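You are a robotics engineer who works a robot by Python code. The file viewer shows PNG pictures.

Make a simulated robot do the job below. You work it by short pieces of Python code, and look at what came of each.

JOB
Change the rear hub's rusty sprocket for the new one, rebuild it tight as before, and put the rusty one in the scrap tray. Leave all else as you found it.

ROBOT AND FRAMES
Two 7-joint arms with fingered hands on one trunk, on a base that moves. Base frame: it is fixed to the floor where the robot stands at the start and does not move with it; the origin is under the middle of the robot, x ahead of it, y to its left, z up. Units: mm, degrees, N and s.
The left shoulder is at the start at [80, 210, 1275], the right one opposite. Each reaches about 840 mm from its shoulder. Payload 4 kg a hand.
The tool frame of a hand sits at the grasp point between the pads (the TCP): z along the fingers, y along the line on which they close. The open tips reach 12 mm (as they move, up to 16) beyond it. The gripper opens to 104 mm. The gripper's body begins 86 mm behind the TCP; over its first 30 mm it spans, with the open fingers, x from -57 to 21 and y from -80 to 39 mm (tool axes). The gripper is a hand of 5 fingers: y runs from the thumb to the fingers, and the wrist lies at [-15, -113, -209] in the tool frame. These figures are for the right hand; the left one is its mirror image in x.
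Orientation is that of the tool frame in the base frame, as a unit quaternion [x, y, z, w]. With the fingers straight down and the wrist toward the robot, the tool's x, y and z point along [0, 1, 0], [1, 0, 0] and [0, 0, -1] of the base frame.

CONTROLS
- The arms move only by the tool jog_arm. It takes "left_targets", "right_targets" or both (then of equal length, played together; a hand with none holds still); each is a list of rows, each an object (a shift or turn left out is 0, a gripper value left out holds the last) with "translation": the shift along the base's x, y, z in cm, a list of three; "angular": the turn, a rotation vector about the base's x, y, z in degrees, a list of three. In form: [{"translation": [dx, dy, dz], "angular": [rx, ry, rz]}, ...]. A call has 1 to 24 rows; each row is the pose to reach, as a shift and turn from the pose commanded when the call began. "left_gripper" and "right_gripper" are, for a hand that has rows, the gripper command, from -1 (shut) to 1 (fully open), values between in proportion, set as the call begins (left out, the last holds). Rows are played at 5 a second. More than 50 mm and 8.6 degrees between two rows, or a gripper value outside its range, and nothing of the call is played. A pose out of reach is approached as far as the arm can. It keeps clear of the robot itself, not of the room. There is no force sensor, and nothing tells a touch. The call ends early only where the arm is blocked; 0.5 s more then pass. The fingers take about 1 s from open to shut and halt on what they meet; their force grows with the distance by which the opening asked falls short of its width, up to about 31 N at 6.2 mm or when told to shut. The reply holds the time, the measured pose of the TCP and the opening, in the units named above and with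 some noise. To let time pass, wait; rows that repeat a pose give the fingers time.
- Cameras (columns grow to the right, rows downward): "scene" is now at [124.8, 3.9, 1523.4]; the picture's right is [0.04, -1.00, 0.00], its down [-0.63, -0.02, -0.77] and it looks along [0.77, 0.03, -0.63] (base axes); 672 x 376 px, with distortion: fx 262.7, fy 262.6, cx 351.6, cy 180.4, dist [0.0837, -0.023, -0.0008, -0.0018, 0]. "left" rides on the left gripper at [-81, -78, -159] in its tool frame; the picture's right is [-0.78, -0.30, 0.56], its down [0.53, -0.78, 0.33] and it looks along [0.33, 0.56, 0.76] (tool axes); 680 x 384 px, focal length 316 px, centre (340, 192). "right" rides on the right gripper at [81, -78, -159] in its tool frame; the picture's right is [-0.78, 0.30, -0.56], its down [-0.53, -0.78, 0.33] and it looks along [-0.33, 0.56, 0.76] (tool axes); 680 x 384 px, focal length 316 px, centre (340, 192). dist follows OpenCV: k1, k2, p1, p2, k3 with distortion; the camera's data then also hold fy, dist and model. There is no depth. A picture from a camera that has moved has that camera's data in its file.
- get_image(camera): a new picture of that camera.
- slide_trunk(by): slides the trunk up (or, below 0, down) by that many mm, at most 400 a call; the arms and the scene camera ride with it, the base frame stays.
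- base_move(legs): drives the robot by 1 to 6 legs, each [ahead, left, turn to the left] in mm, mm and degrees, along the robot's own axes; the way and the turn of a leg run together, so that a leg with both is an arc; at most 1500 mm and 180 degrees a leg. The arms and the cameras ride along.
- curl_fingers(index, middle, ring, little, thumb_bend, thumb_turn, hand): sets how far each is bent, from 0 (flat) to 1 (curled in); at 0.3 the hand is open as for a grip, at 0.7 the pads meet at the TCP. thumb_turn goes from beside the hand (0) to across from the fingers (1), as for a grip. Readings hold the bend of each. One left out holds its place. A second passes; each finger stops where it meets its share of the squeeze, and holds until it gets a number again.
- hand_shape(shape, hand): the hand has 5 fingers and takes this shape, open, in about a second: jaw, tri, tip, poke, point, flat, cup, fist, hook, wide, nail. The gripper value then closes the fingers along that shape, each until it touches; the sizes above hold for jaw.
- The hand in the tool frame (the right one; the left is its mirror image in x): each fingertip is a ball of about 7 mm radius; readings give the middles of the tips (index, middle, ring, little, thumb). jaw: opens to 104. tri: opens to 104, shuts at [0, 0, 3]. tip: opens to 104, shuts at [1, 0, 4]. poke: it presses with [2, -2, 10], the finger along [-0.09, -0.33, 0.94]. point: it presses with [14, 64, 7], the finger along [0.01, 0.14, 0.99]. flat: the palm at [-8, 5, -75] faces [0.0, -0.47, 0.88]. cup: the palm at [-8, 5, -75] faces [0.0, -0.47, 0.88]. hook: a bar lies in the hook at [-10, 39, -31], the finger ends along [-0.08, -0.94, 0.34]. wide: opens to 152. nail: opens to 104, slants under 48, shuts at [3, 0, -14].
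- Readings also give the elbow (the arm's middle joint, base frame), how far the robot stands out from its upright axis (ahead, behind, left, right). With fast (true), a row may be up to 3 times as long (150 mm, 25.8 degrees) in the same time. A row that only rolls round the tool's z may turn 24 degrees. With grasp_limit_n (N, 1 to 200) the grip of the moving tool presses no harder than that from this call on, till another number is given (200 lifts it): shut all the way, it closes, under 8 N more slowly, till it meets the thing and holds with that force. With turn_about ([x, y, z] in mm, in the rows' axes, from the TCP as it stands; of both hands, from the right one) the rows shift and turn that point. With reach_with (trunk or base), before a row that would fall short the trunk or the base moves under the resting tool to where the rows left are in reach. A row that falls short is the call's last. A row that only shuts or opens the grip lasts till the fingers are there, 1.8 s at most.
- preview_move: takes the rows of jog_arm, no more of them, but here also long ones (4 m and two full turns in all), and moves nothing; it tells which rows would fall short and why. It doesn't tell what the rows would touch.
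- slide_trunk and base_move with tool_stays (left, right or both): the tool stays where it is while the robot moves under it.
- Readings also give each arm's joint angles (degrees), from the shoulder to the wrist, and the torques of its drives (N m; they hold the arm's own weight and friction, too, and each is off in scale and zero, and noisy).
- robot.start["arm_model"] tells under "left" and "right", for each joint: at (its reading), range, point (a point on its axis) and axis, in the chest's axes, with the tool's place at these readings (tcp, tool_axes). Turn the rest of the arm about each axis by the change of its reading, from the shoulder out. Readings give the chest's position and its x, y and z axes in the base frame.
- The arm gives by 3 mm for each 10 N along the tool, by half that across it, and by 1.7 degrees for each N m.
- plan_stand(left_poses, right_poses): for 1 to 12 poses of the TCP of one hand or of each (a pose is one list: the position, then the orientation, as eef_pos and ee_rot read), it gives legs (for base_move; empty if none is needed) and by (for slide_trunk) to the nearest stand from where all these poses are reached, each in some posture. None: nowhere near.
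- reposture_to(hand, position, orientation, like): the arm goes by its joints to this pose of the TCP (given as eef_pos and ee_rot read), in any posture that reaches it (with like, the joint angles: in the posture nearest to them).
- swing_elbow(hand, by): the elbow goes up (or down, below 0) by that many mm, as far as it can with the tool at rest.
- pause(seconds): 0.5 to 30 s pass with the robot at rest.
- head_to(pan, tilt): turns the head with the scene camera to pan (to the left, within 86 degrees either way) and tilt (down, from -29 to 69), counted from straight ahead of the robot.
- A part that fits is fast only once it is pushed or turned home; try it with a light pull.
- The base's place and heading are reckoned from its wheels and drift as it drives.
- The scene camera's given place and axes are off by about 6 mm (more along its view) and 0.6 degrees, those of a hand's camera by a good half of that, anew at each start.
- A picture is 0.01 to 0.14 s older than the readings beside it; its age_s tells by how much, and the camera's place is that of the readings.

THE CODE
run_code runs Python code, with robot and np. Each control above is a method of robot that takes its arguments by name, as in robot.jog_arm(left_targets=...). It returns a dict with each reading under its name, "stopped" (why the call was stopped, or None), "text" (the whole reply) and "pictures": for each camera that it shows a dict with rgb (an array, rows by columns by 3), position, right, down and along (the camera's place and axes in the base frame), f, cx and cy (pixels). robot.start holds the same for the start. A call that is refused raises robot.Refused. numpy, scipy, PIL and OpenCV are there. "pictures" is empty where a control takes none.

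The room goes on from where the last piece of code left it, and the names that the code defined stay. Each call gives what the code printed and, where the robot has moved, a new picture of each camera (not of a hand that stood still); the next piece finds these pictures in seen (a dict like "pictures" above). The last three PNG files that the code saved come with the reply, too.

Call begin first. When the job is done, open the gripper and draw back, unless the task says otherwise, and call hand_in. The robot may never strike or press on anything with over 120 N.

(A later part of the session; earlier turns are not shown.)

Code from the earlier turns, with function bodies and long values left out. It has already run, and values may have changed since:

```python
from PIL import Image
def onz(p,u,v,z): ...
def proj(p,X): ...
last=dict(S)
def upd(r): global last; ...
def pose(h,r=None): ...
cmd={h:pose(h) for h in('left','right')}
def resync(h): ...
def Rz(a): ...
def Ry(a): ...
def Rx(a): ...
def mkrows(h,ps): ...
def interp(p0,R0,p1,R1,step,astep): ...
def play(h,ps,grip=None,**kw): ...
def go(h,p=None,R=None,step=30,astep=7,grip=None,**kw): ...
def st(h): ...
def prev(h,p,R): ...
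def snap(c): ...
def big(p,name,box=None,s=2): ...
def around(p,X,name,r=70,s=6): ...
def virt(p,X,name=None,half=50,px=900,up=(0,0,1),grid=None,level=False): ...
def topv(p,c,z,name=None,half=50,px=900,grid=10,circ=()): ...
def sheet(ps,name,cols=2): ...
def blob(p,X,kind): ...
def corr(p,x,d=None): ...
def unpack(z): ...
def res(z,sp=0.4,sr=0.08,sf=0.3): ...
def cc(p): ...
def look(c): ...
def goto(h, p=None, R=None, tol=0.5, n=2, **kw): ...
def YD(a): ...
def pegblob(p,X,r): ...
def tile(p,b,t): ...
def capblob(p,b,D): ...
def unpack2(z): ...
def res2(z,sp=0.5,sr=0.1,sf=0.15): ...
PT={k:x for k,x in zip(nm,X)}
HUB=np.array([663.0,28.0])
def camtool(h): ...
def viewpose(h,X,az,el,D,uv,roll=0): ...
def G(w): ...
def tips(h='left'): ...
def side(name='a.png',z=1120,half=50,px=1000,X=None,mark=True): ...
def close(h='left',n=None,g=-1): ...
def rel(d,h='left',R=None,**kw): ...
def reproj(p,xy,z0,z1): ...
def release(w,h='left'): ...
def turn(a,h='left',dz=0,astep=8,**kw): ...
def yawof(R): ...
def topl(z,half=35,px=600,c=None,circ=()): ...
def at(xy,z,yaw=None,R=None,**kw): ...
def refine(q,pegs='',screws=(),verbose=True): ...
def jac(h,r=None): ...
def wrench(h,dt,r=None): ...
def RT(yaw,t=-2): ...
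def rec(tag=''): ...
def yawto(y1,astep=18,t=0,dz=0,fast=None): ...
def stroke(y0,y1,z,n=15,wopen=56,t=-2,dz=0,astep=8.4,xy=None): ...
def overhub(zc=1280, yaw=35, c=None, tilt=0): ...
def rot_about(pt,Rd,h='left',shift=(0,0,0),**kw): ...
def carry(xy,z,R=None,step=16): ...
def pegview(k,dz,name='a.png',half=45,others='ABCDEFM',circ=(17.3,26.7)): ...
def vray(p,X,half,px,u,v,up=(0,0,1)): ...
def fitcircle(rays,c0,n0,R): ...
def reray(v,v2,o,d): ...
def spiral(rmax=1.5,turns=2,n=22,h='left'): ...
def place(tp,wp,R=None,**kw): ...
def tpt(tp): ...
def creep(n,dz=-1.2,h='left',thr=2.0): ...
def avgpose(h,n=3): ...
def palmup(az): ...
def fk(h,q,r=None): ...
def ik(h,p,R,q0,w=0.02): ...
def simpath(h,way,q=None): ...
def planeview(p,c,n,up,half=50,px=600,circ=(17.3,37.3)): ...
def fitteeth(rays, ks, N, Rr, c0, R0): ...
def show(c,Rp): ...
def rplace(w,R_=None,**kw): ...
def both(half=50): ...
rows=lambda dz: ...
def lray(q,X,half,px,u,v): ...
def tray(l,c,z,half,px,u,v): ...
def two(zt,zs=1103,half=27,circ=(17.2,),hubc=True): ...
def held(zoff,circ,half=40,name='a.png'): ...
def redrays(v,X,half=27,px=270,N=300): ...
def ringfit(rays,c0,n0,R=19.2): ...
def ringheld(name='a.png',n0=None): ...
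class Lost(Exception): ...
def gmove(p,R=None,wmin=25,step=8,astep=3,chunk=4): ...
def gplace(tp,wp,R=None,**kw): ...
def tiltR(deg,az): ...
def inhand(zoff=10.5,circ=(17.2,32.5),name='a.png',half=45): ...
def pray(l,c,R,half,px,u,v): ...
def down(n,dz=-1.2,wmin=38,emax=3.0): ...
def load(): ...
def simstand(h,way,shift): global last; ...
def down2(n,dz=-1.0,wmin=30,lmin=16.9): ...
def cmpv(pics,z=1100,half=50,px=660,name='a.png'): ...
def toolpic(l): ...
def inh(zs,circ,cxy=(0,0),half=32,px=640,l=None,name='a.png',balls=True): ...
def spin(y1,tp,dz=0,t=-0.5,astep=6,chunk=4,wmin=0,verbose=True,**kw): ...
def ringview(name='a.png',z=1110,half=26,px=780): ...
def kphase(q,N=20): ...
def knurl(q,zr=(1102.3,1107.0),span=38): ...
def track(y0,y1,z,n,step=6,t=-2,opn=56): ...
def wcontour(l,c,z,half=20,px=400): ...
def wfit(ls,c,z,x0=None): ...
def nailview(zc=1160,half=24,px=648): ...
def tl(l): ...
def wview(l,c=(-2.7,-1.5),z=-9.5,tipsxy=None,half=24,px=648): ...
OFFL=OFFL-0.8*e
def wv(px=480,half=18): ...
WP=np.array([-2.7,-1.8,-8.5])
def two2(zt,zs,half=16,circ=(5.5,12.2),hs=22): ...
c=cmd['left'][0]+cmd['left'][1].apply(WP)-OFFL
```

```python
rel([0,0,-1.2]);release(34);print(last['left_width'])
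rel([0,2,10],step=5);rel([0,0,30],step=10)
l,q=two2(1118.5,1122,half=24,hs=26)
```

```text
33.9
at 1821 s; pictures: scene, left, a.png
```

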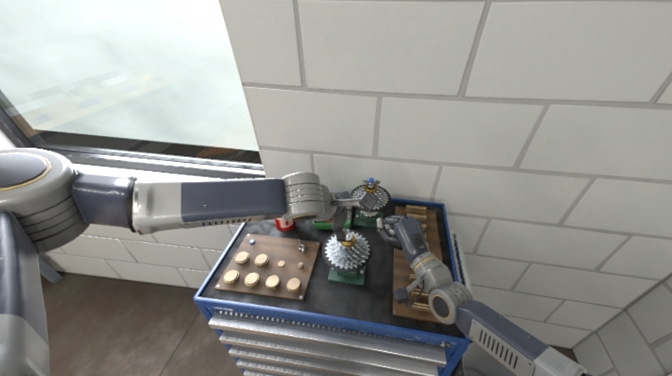

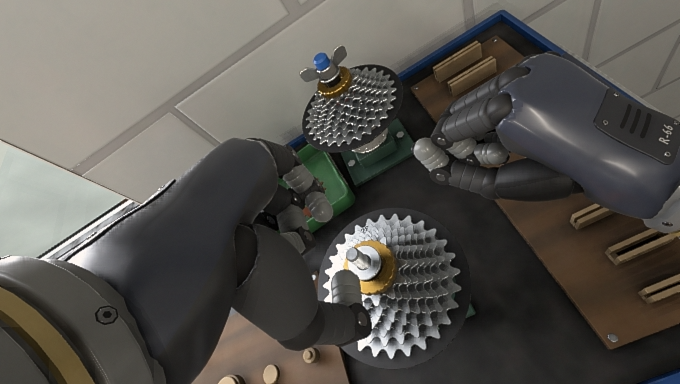

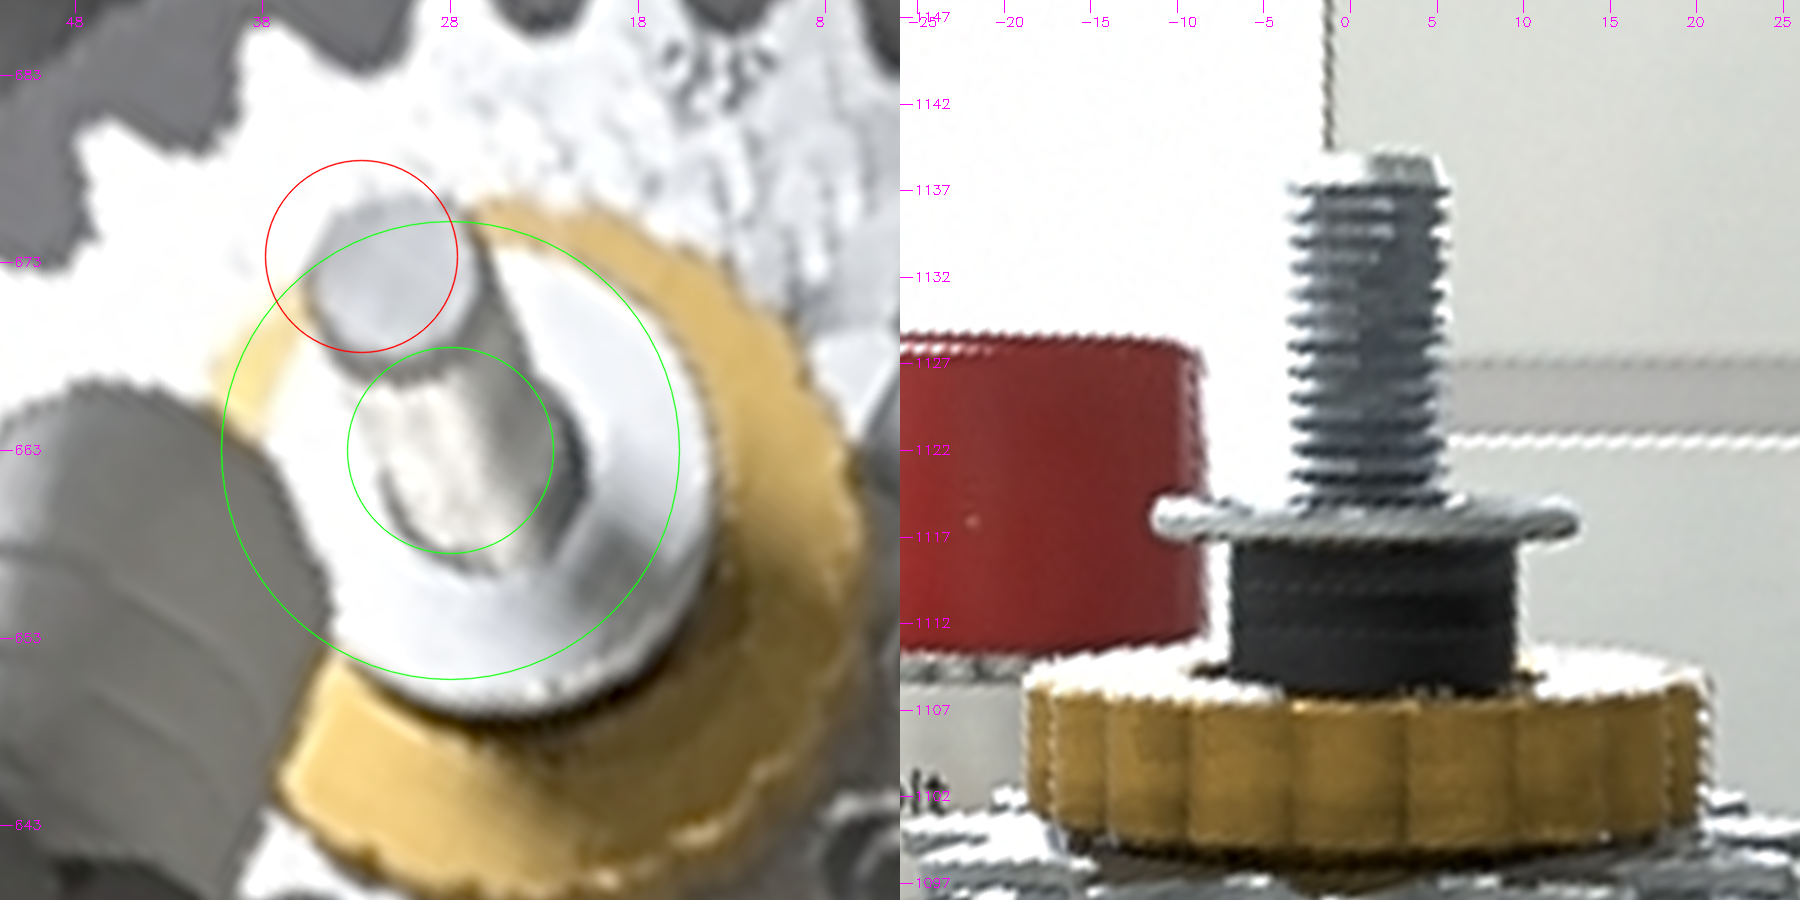

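```python
at(HUB,1185,R=YD(-20),step=15)
upd(robot.hand_shape(shape='tri',hand='left'));release(40)
GC=PT['G'][:2]
simpath('left',[([*HUB,1185],RT(-60)),([*GC,1185],RT(-60)),([*GC,1030],RT(-60)),([*GC,980],RT(-60))])
print(last['left_joint angles'])
```

```text
[ 663.   28. 1185.] err 0.0 [ 30.  90. -90.  80.  98. -52. -13.] elbow [ 437.  382. 1390.] wrist [ 616.  140. 1390.]
[ 732.  174. 1185.] err 0.0 [ 37.  86. -83.  59. 108. -64. -44.] elbow [ 412.  412. 1367.] wrist [ 684.  286. 1390.]
[ 732.  174. 1030.] err 0.0 [ 35.  69. -87.  50. 105. -53. -57.] elbow [ 407.  390. 1286.] wrist [ 684.  286. 1235.]
[732. 174. 980.] err 0.0 [ 32.  64. -87.  43. 106. -51. -64.] elbow [ 407.  373. 1262.] wrist [ 684.  286. 1185.]
[23.5, 103.0, -102.2, 90.1, 72.4, -53.7, 56.8]
at 1825 s; pictures: scene, left
```

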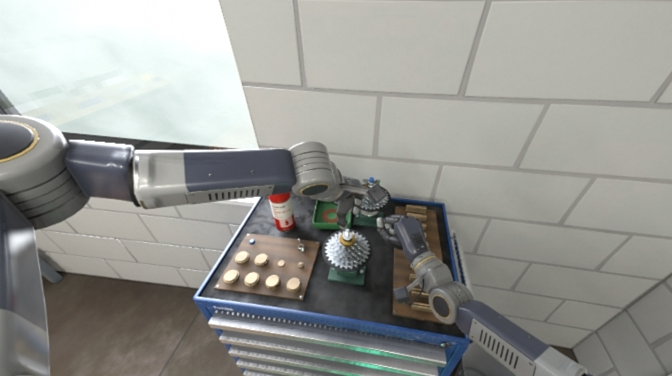

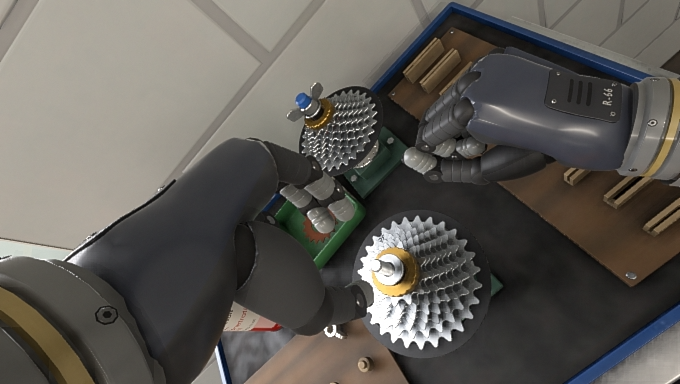

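```python
at(HUB,1185,R=RT(-60),astep=8);at(GC,1185,step=25);at(GC,1025,step=20)
pa=avgpose('left',5);e=pa-cmd['left'][0]+OFFL;print('off',e);OFFL=OFFL-0.8*e;st('left')
l=look('left')
try: l2,d=refine(l,'ABCDEF',('s2','s3'))
except Exception as ex: l2=l
Image.fromarray(np.hstack([topv(x,GC,977.4,half=36,px=900,grid=10,circ=(5,8.7,25)) for x in (l2,l)])).save('a.png')
```

```text
off [-0.09  0.22  1.4 ]
left t 1833.3 pos [ 731.4  173.9 1026.4] err [-0.9  1.8  1.2] rot err [0.  0.2 0.1] w 40.3 q [35.1, 70.6, -90.3, 51.3, 107.2, -51.5, -56.5]
refine ['F', 's2', 's3'] [-1.69  0.91  2.11  0.02 -0.12 -0.09] rms 0.57
at 1833 s; pictures: scene, left, a.png
```

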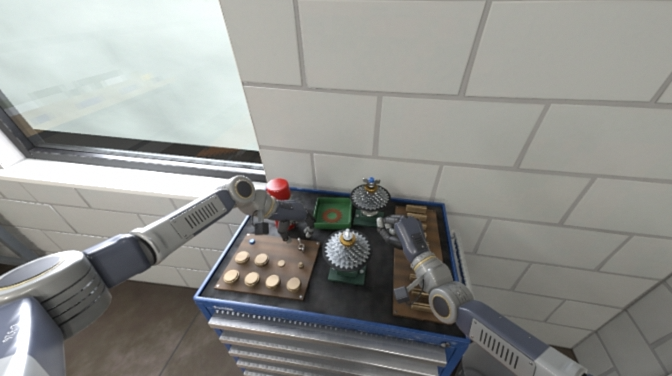

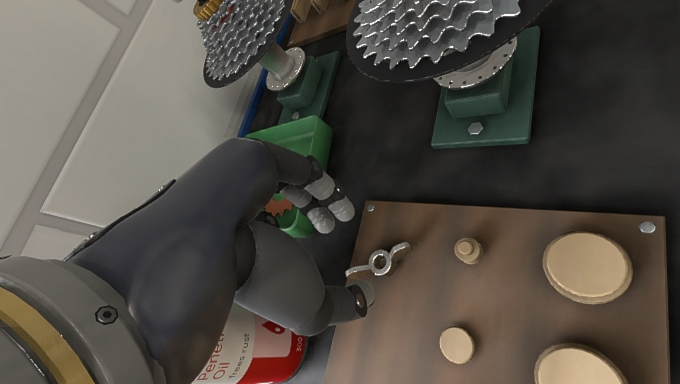

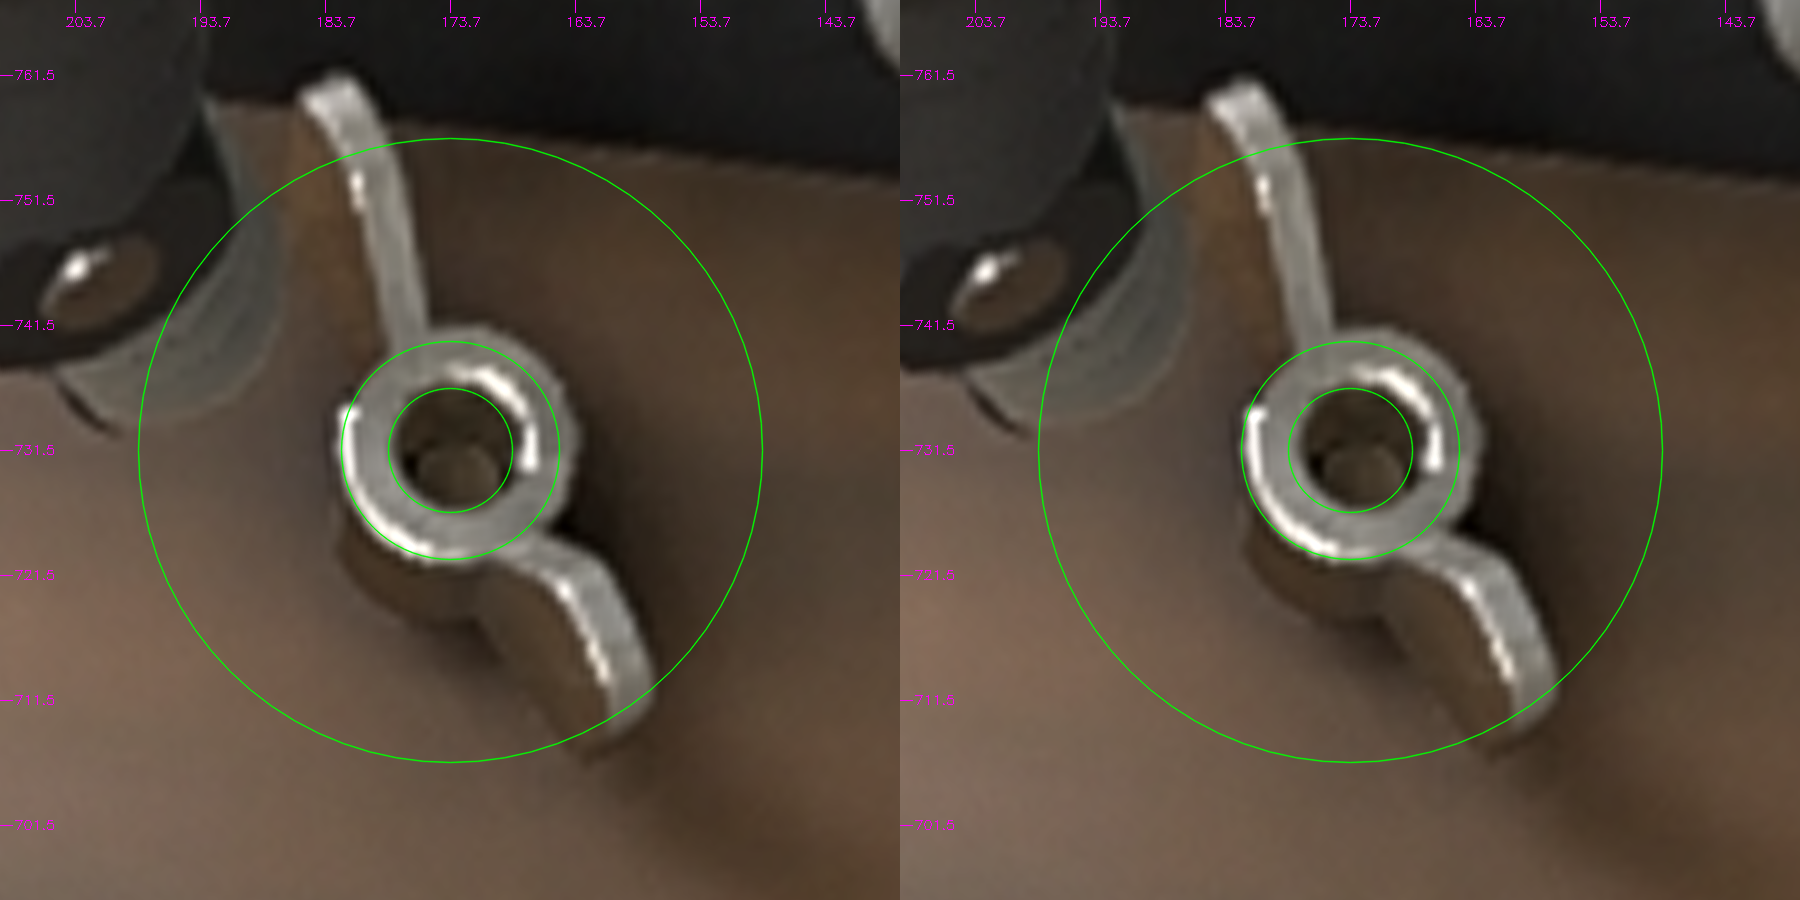

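```python
NC=np.array([731.8,173.1])
at(NC,1000,R=RT(-64,-2),step=10);rec();print(load())
at(NC,984,step=5);rec();print(load())
for z in (981.5,980.3,979.3):
    at(NC,z,step=2);rec();print(z,load())
close('left',12);rec();print(load())
lt=inh([-1,1,3],(5,8.7),cxy=(0,-1),half=32)
```

```text
-64.0 err [-0.6 -1.1 -2.1] rerr -0.1 tq [0.71, 13.79, 4.47, 2.99, 0.36, 0.47, 0.25] [[-7.8, 26.5, 4.5], [8.9, 27.0, 4.0], [-1.0, -27.6, 2.2]]
19.2
 -64.0 err [ 1.  -1.6 -0.3] rerr 0.0 tq [0.91, 14.14, 3.86, 3.51, 0.39, 0.41, 0.32] [[-7.8, 26.5, 4.5], [8.9, 27.0, 4.0], [-1.0, -27.6, 2.2]]
18.82
 -64.0 err [ 1.4 -2.3 -1.3] rerr 0.0 tq [0.07, 13.91, 3.63, 2.61, 0.36, 0.29, 0.18] [[-7.8, 26.5, 4.5], [8.9, 27.0, 4.0], [-1.0, -27.6, 2.2]]
981.5 18.119999999999997
 -64.0 err [ 1.1 -2.2 -0.2] rerr 0.1 tq [0.16, 12.66, 2.88, 3.04, 0.12, 0.25, 0.25] [[-7.8, 26.5, 4.5], [8.9, 27.0, 4.0], [-1.0, -27.6, 2.2]]
980.3 16.04
 -64.0 err [ 1.  -2.   0.8] rerr 0.1 tq [-0.43, 12.83, 2.86, 2.84, 0.18, 0.26, 0.27] [[-7.8, 26.5, 4.5], [8.9, 27.0, 4.0], [-1.0, -27.6, 2.2]]
979.3 16.21
closed w 11.4 tips [[-8.2, 9.6, 4.1], [8.1, 10.1, 3.4]] [0.0, -16.0, 2.7]
 -64.0 err [ 0.9 -1.9  0.4] rerr 0.1 tq [-0.13, 13.29, 3.25, 2.83, 0.28, 0.35, 0.21] [[-8.2, 9.6, 4.1], [8.1, 10.1, 3.4], [0.0, -16.0, 2.7]]
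17.24
at 1840 s; pictures: scene, left, a.png
```

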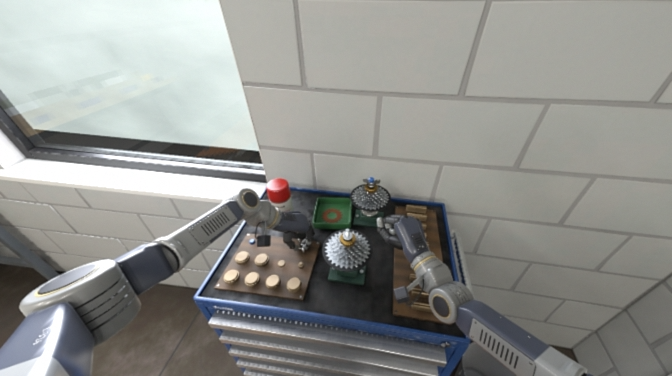

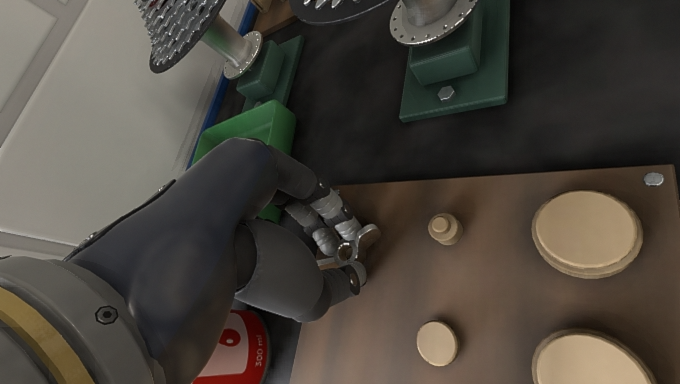

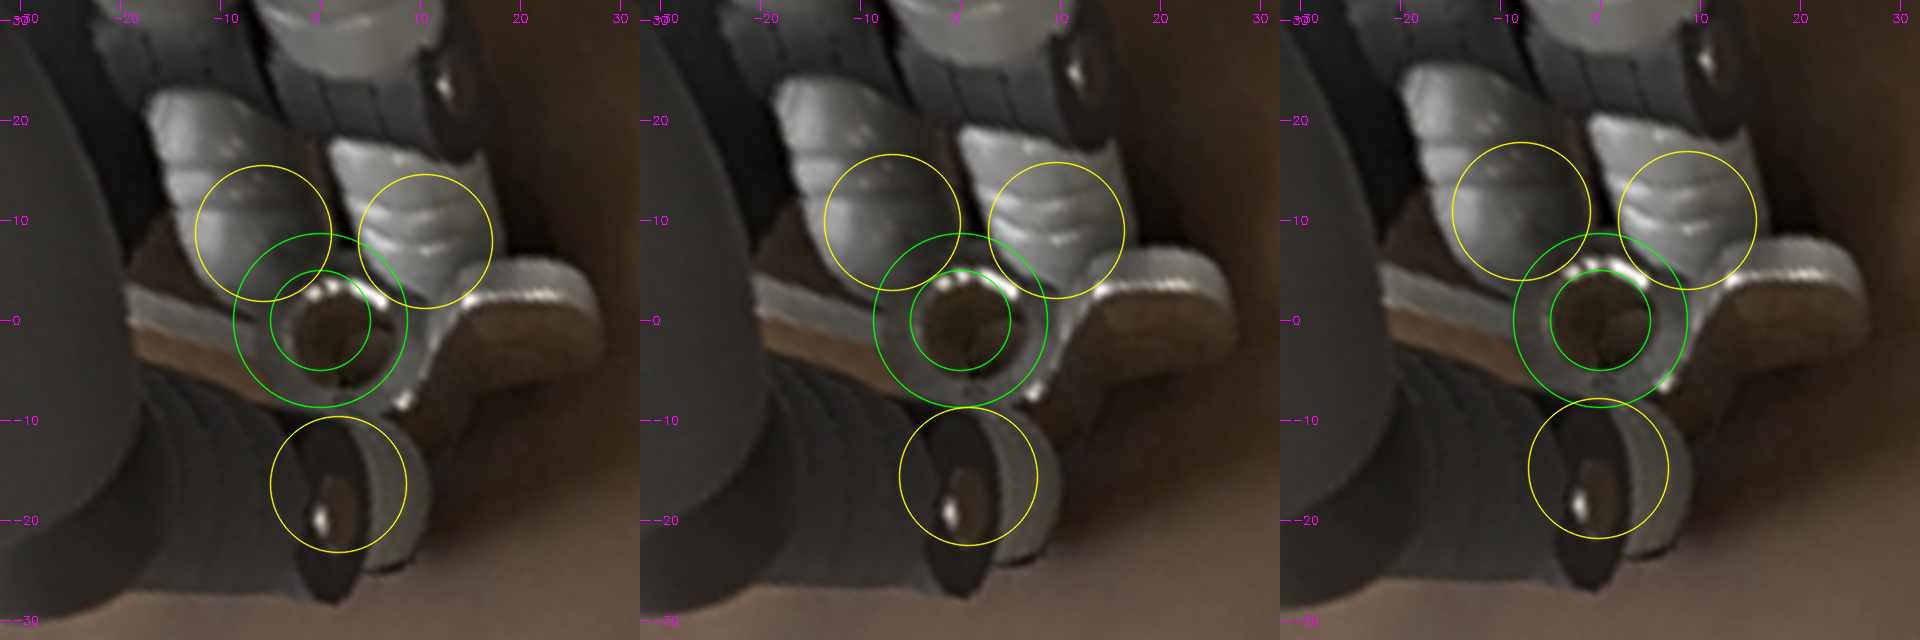

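```python
def nv(px=480,half=22,z=2.5,c=(0,-1)):
    l=cc(toolpic(snap('left')));im=planeview(l,[c[0],c[1],z],[0,0,-1],[0,1,0],half=half,px=px,circ=(5,8.7));return (255*(im/255.)**0.6).astype(np.uint8)
ims=[nv()]
for i in range(3):
    rel([0,0,2]);rec();print('  ',last['left_width'],load())
ims.append(nv())
p0,R0=cmd['left']
play('left',[(p0+[0,0,3*(i%2)],R0) for i in range(1,9)]);upd(robot.pause(seconds=4));rec();print(last['left_width']);ims.append(nv())
upd(robot.pause(seconds=6));rec();print(last['left_width']);ims.append(nv())
Image.fromarray(np.hstack(ims)).save('a.png')
```

```text
-64.0 err [ 0.9 -1.9 -1.6] rerr 0.1 tq [-0.08, 13.16, 3.15, 3.05, 0.3, 0.34, 0.2] [[-8.2, 9.6, 4.1], [8.1, 10.1, 3.4], [0.0, -16.0, 2.7]]
   11.4 16.99
 -64.0 err [ 0.7 -1.3 -0.8] rerr 0.1 tq [0.49, 14.74, 4.06, 3.37, 0.35, 0.42, 0.32] [[-8.2, 9.6, 4.1], [8.1, 10.1, 3.4], [0.0, -16.0, 2.7]]
   11.3 19.64
 -64.0 err [ 1.6 -3.7 -0.3] rerr -0.1 tq [0.42, 14.91, 3.89, 3.68, 0.38, 0.35, 0.31] [[-8.2, 9.6, 4.1], [8.1, 10.1, 3.4], [0.0, -16.0, 2.7]]
   11.3 19.5
 -64.0 err [ 1.1 -1.8 -1. ] rerr -0.1 tq [0.54, 14.37, 3.85, 3.07, 0.46, 0.36, 0.25] [[-8.7, 9.2, 3.8], [9.4, 9.7, 4.3], [0.3, -16.2, 2.7]]
10.8
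 -64.0 err [ 1.1 -1.8 -1. ] rerr -0.1 tq [0.49, 14.28, 4.21, 2.82, 0.46, 0.37, 0.22] [[-8.7, 9.2, 3.8], [9.0, 9.8, 2.5], [0.2, -16.4, 2.5]]
11.1
at 1853 s; pictures: scene, left, a.png
```

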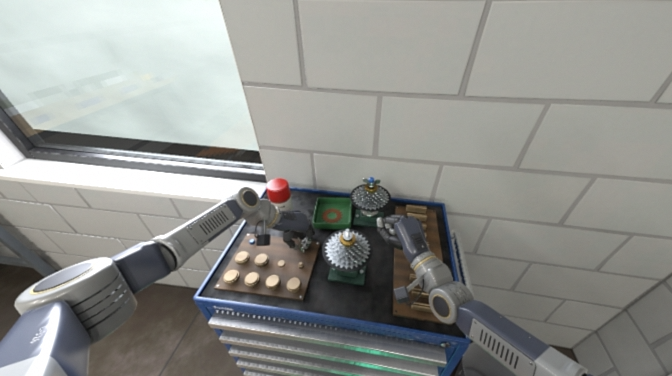

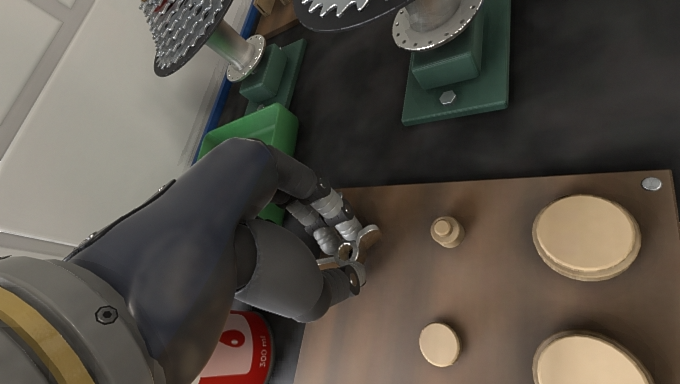

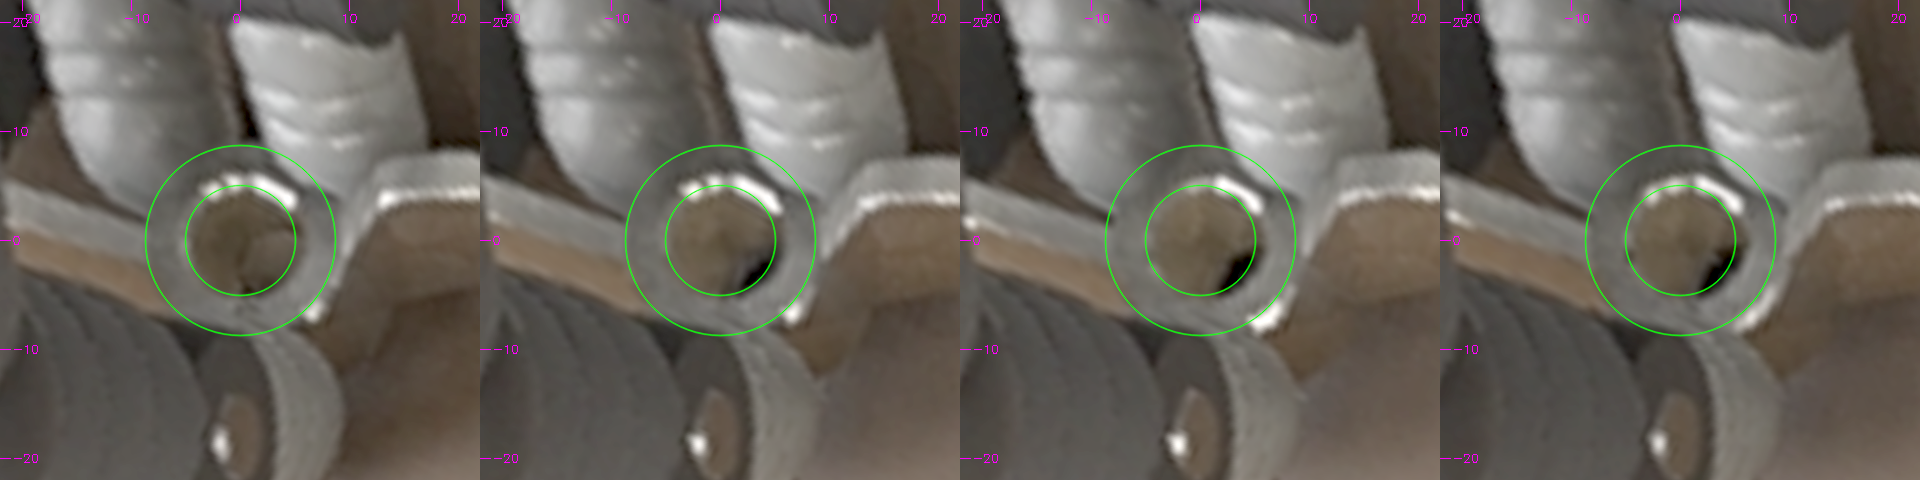

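```python
NPt=np.array([-0.3,-1.0,2.5])
try:
    gmove([*NC,1178],wmin=7,step=14,chunk=7)
    gplace(NPt,[*HUB,1175],RT(-50,-2),wmin=7,step=14,chunk=6)
    gplace(NPt,[*HUB,1154],wmin=7,step=5)
    rec();print(last['left_width'],tpt(NPt),last['left_joint angles'])
    l,q=two2(1154,1148,half=26,circ=(5,8.7),hs=28)
except Lost as e: print('LOST',e)
```

```text
-50.0 err [ 1.3 -2.1 -1.4] rerr -0.2 tq [-0.22, 12.12, 5.73, 0.49, -0.38, 1.01, 0.27] [[-8.7, 9.2, 3.8], [8.8, 9.2, 4.4], [0.2, -16.4, 2.5]]
10.4 [ 664.3   25.9 1152.6] [29.2, 93.1, -99.4, 84.3, 89.9, -42.0, 6.4]
at 1862 s; pictures: scene, left, a.png
```

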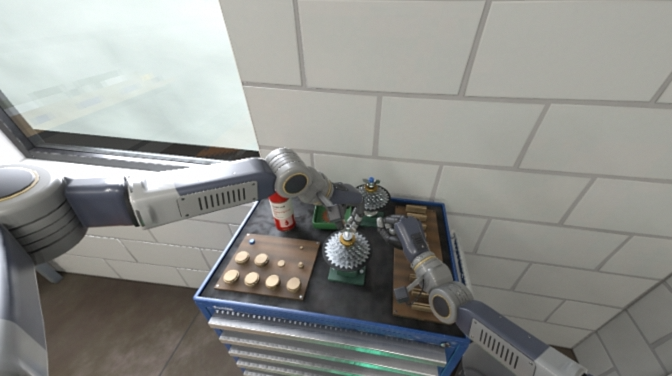

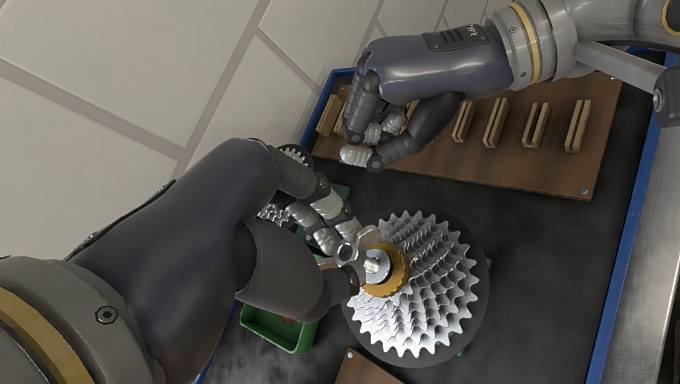

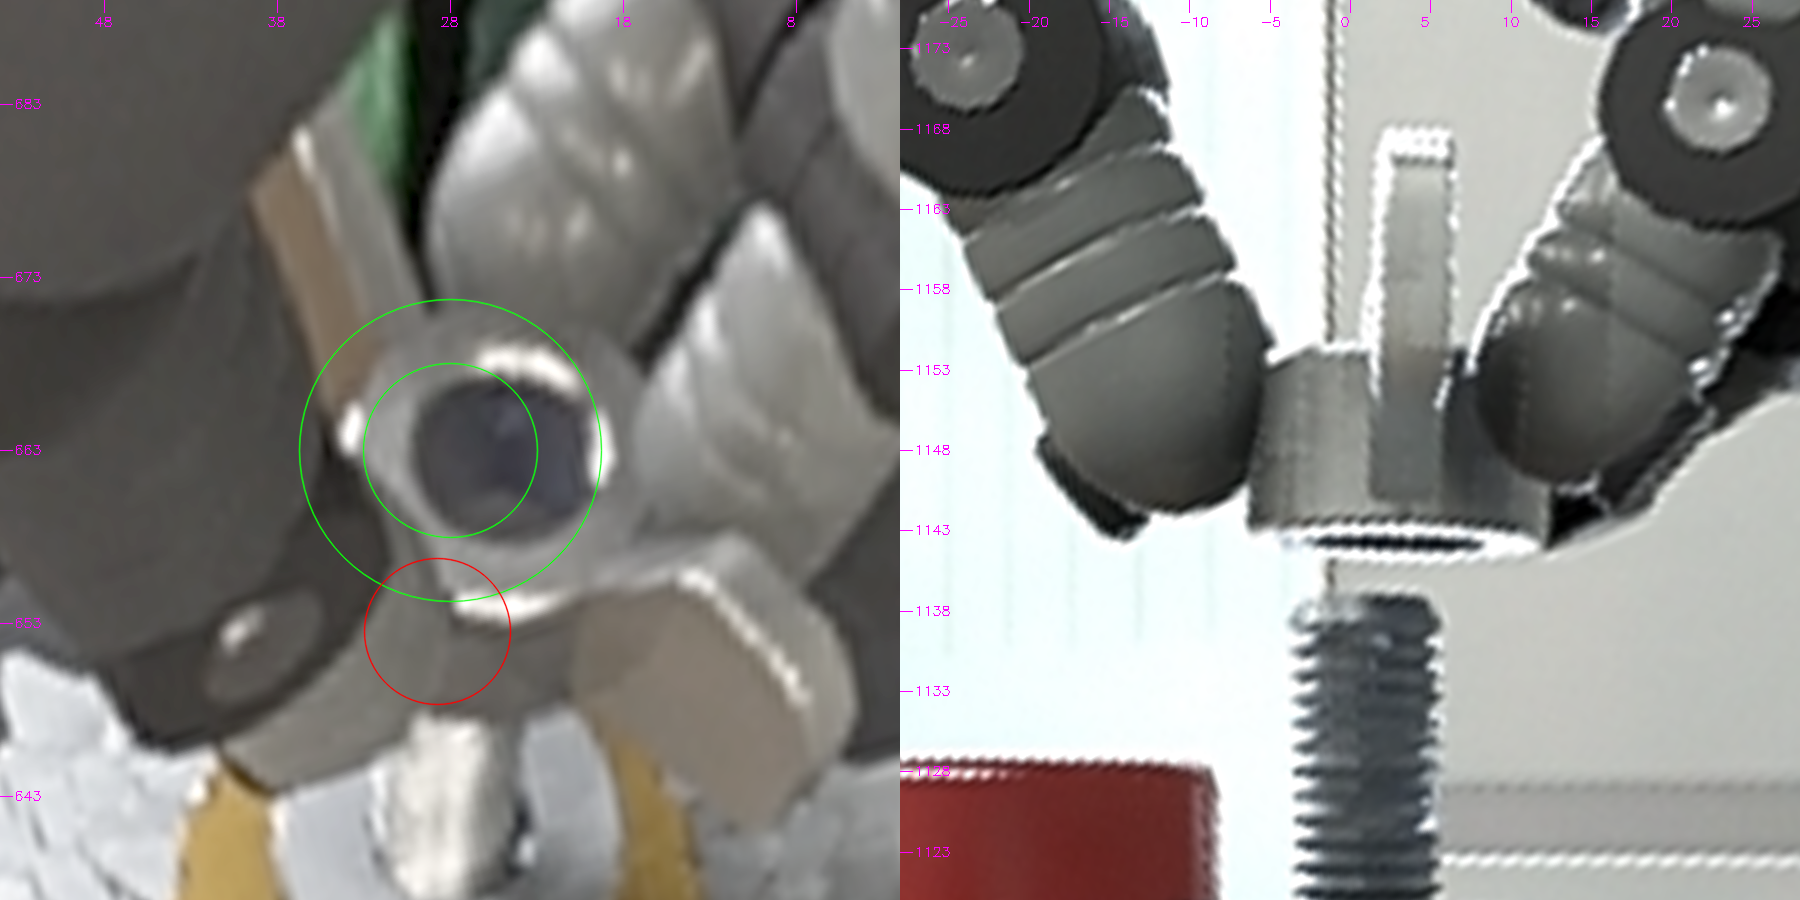

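```python
NB=NPt+np.array([0,-0.5,10.7])
c=cmd['left'][0]+cmd['left'][1].apply(NB)-OFFL;print(c)
RTv=np.array([np.cos(np.radians(-50)),np.sin(np.radians(-50)),0]);AWv=np.array([np.cos(np.radians(40)),np.sin(np.radians(40)),0])
c=c-1.8*RTv+0.3*AWv+[0,0,-2.2]
gplace(NB,c,RT(-50,-4.7),wmin=7,step=2,astep=2);rec();print(last['left_width'],load(),tpt(NB))
l,q=two2(1151,1144,half=26,circ=(5,8.7),hs=20)
```

```text
[ 662.92   28.1  1143.29]
 -50.0 err [ 2.  -0.6 -0.3] rerr -0.2 tq [0.84, 11.45, 5.57, 1.1, -0.33, 1.01, 0.32] [[-8.7, 9.2, 3.8], [8.8, 9.2, 4.4], [0.2, -16.4, 2.5]]
10.4 19.04 [ 664.    29.1 1140.8]
at 1863 s; pictures: scene, a.png
```

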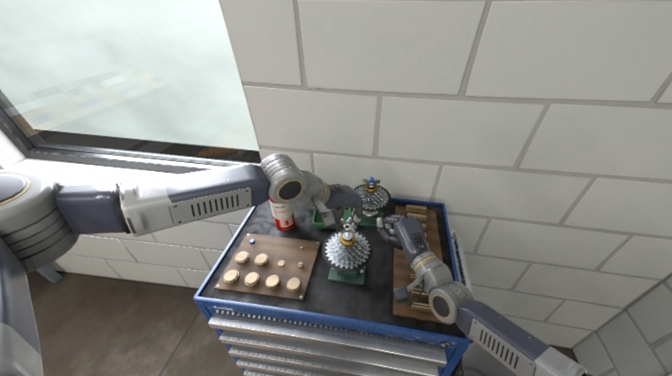

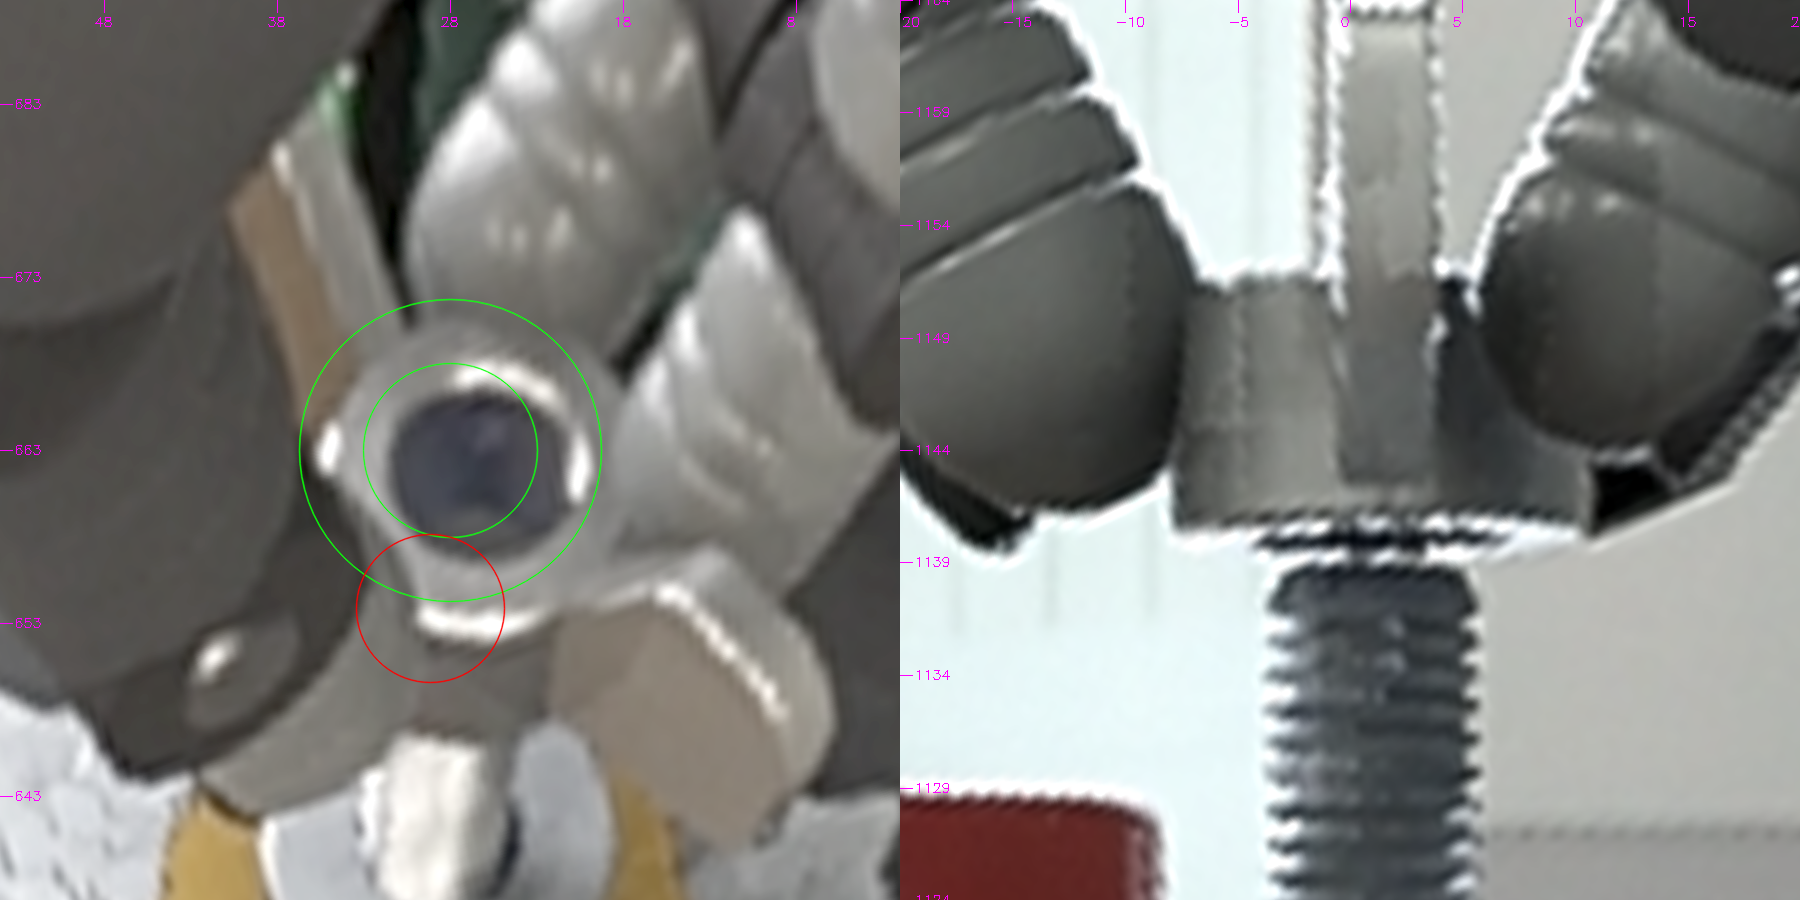

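```python
rel(-0.3*RTv+0.3*AWv)
for i in range(5):
    rel([0,0,-1.0]);rec();print('  ',last['left_width'],load(),tpt(NB))
    if load()<16.8 or last['left_width']<7: break
l,q=two2(1146,1140,half=26,circ=(5,8.7),hs=20)
```

```text
-50.0 err [ 0.3 -1.2 -1.3] rerr -0.2 tq [0.8, 11.58, 6.04, 1.03, -0.36, 1.04, 0.3] [[-8.7, 9.2, 3.8], [8.8, 9.2, 4.4], [0.2, -16.4, 2.5]]
   10.4 19.700000000000003 [ 662.3   29.  1138.8]
 -50.0 err [ 1.  -2.3 -1.7] rerr -0.2 tq [0.38, 11.91, 6.08, 0.78, -0.36, 1.01, 0.28] [[-8.7, 9.2, 3.8], [8.8, 9.2, 4.4], [0.2, -16.4, 2.5]]
   10.5 20.01 [ 663.    27.9 1137.4]
 -50.0 err [ 0.9 -2.3 -0.6] rerr -0.2 tq [0.48, 12.18, 6.03, 0.97, -0.27, 0.96, 0.24] [[-8.7, 9.2, 3.8], [8.3, 10.6, 3.0], [0.2, -16.4, 2.5]]
   10.9 20.130000000000003 [ 662.9   27.9 1137.5]
 -50.0 err [ 1.5 -3.8  0.2] rerr -0.2 tq [0.88, 11.18, 5.81, 0.99, -0.35, 0.98, 0.33] [[-8.7, 9.2, 3.8], [8.3, 10.6, 3.0], [0.2, -16.4, 2.5]]
   10.9 18.95 [ 663.5   26.4 1137.3]
 -50.0 err [ 1.  -3.3  0.7] rerr -0.2 tq [0.51, 11.81, 5.89, 1.03, -0.28, 0.77, 0.24] [[-8.7, 9.2, 3.8], [8.3, 10.6, 3.0], [0.2, -16.4, 2.5]]
   10.9 19.24 [ 663.    26.9 1136.8]
at 1865 s; pictures: scene, left, a.png
```

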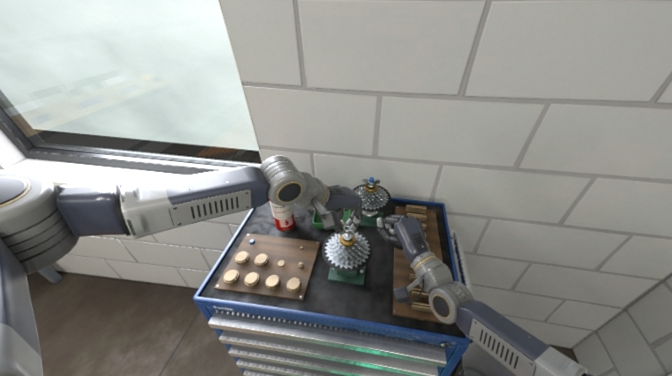

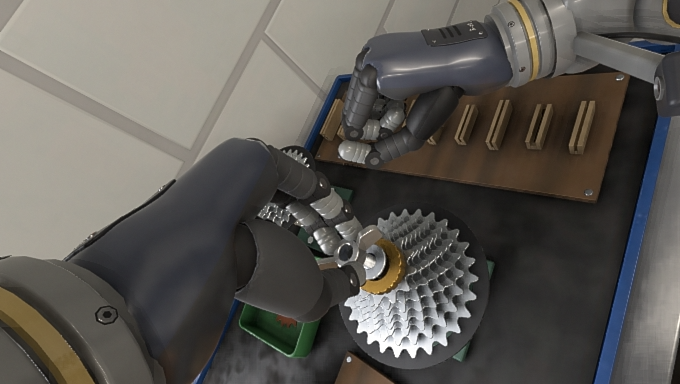

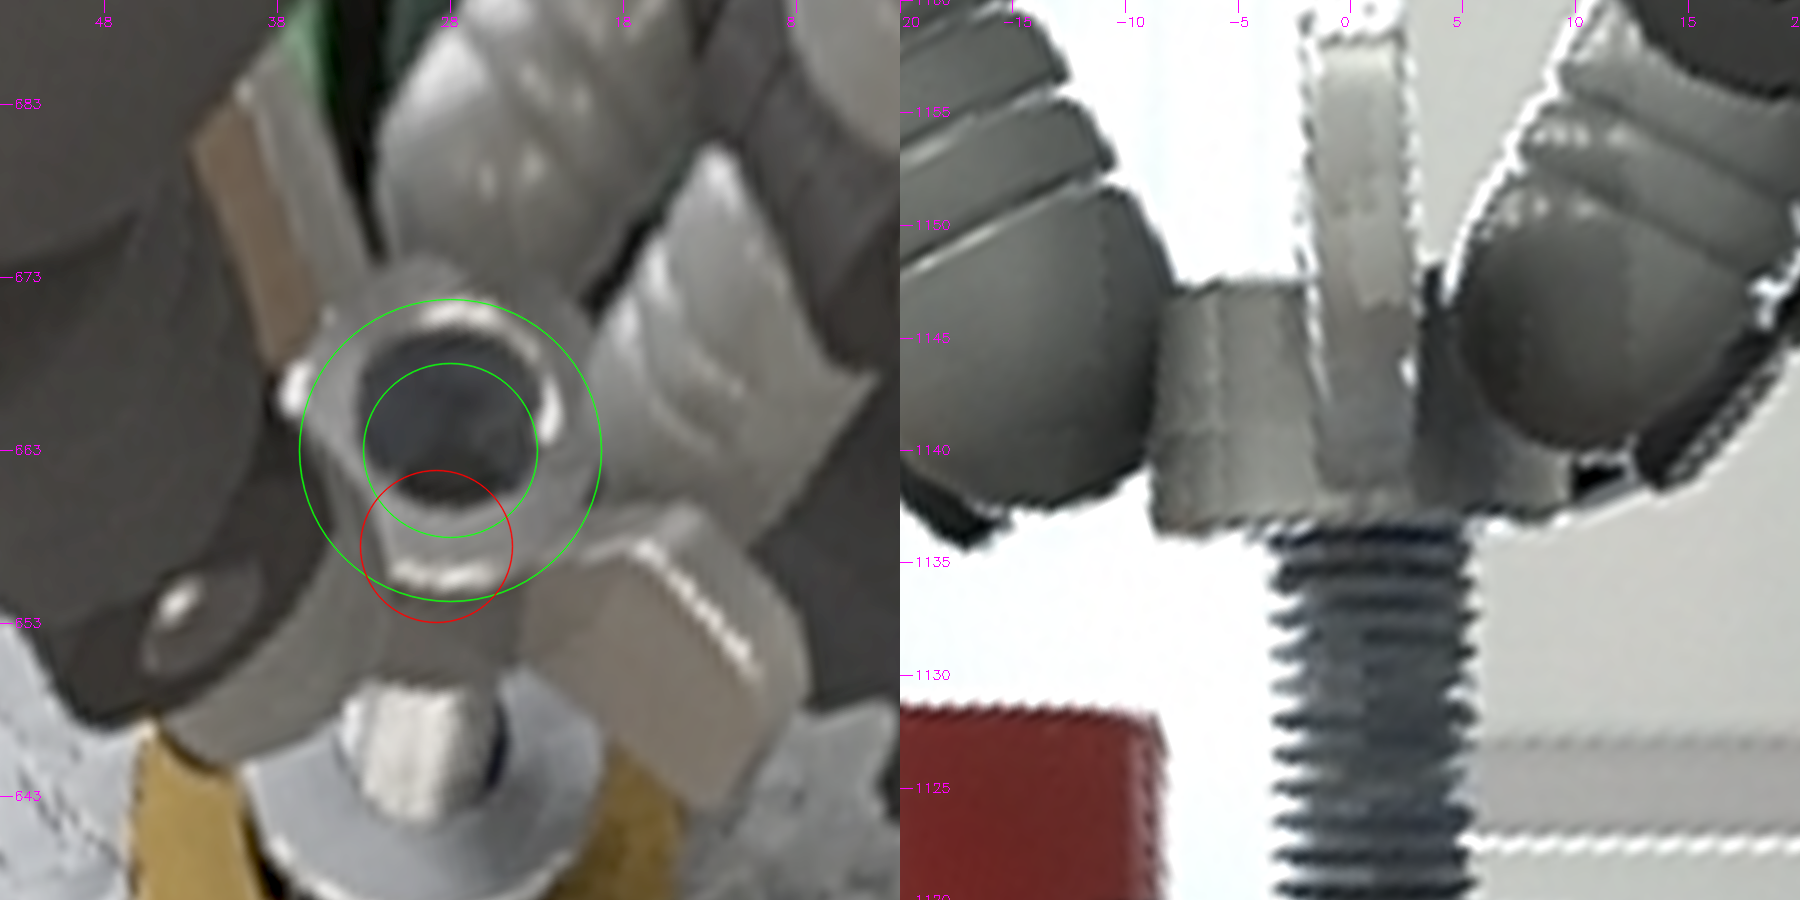

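```python
c=cmd['left'][0]+cmd['left'][1].apply(NB)-OFFL
gplace(NB,c+0.4*RTv+[0,0,-1],RT(-50,-3.7),wmin=7,step=2,astep=2);rec();print(load())
for i in range(12):
    rel([0,0,-1.1]);rec();print('  ',last['left_width'],'%.1f'%load(),tpt(NB))
    if load()<17.3 or last['left_width']<7: break
l,q=two2(1134,1130,half=26,circ=(5,8.7),hs=22)
```

```text
-50.0 err [ 0.9 -1.9 -2.1] rerr -0.2 tq [0.38, 12.42, 6.07, 0.54, -0.23, 0.75, 0.18] [[-8.7, 9.2, 3.8], [8.3, 10.6, 3.0], [0.2, -16.4, 2.5]]
19.990000000000002
 -50.0 err [ 1.2 -0.9 -1.1] rerr -0.2 tq [0.23, 11.64, 5.93, 0.58, -0.28, 1.01, 0.23] [[-8.7, 9.2, 3.8], [8.3, 10.6, 3.0], [0.2, -16.4, 2.5]]
   10.9 19.6 [ 663.5   28.9 1132.9]
 -50.0 err [ 2.  -2.3  0. ] rerr -0.2 tq [0.18, 12.11, 5.85, 1.48, -0.4, 1.02, 0.28] [[-8.7, 9.2, 3.8], [8.3, 10.6, 3.0], [0.2, -16.4, 2.5]]
   10.9 20.0 [ 664.3   27.5 1132.9]
 -50.0 err [ 1.1 -2.9 -0.1] rerr -0.2 tq [0.13, 11.72, 5.89, 0.79, -0.29, 1.0, 0.24] [[-8.7, 9.2, 3.8], [8.3, 10.6, 3.0], [0.2, -16.4, 2.5]]
   10.9 19.6 [ 663.4   26.9 1131.7]
 -50.0 err [ 0.2 -2.6 -1.7] rerr -0.2 tq [0.0, 11.95, 5.9, 0.57, -0.31, 1.0, 0.33] [[-8.7, 9.2, 3.8], [7.8, 10.5, 3.4], [0.2, -16.4, 2.5]]
   10.6 19.9 [ 662.5   27.2 1129. ]
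 -50.0 err [ 0.4 -1.3 -0.8] rerr -0.2 tq [0.55, 11.46, 5.66, 0.51, -0.22, 0.97, 0.24] [[-8.7, 9.2, 3.8], [7.8, 10.5, 3.4], [0.2, -15.9, 3.7]]
   10.5 19.1 [ 662.7   28.5 1128.8]
 -50.0 err [ 1.4 -2.8 -0.5] rerr -0.2 tq [0.68, 11.7, 6.04, 0.77, -0.33, 0.94, 0.3] [[-8.7, 9.2, 3.8], [7.8, 10.5, 3.4], [0.2, -15.9, 3.7]]
   10.6 19.6 [ 663.7   27.  1128. ]
 -50.0 err [ 0.2 -2.4 -1. ] rerr -0.2 tq [0.58, 11.56, 5.72, 1.0, -0.39, 1.03, 0.33] [[-8.7, 9.2, 3.8], [9.0, 9.1, 4.3], [0.2, -15.6, 3.0]]
   11.1 19.3 [ 662.5   27.4 1126.4]
 -50.0 err [ 0.9 -2.6  0.1] rerr -0.2 tq [0.13, 11.9, 6.01, 0.81, -0.22, 1.0, 0.21] [[-8.7, 9.2, 3.8], [9.0, 9.1, 4.3], [0.2, -15.6, 3.0]]
   11.1 19.9 [ 663.2   27.2 1126.4]
 -50.0 err [ 2.1 -3.9 -1.1] rerr -0.2 tq [0.39, 11.51, 5.88, 1.23, -0.38, 1.02, 0.27] [[-8.7, 9.2, 3.8], [9.0, 9.1, 4.3], [0.2, -15.6, 3.0]]
   11.1 19.4 [ 664.4   25.9 1124.1]
 -50.0 err [ 0.8 -2.8 -0.4] rerr -0.2 tq [0.81, 12.24, 6.21, 0.49, -0.4, 1.06, 0.21] [[-8.7, 9.2, 3.8], [9.0, 9.1, 4.3], [0.2, -15.6, 3.0]]
   11.2 20.6 [ 663.1   27.  1123.7]
 -50.0 err [ 0.8 -2.7  0.6] rerr -0.2 tq [1.23, 11.96, 5.49, 0.42, -0.62, 0.92, 0.16] [[-8.7, 9.2, 3.8], [9.0, 9.1, 4.3], [0.2, -15.6, 3.0]]
   11.2 19.3 [ 663.1   27.1 1123.6]
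 -50.0 err [ 0.8 -2.6  1.4] rerr -0.2 tq [0.89, 10.97, 4.64, 0.13, -0.49, 0.44, 0.19] [[-8.7, 9.2, 3.8], [9.0, 9.1, 4.3], [0.2, -15.6, 3.0]]
   11.2 16.5 [ 663.1   27.2 1123.3]
at 1872 s; pictures: scene, left, a.png
```

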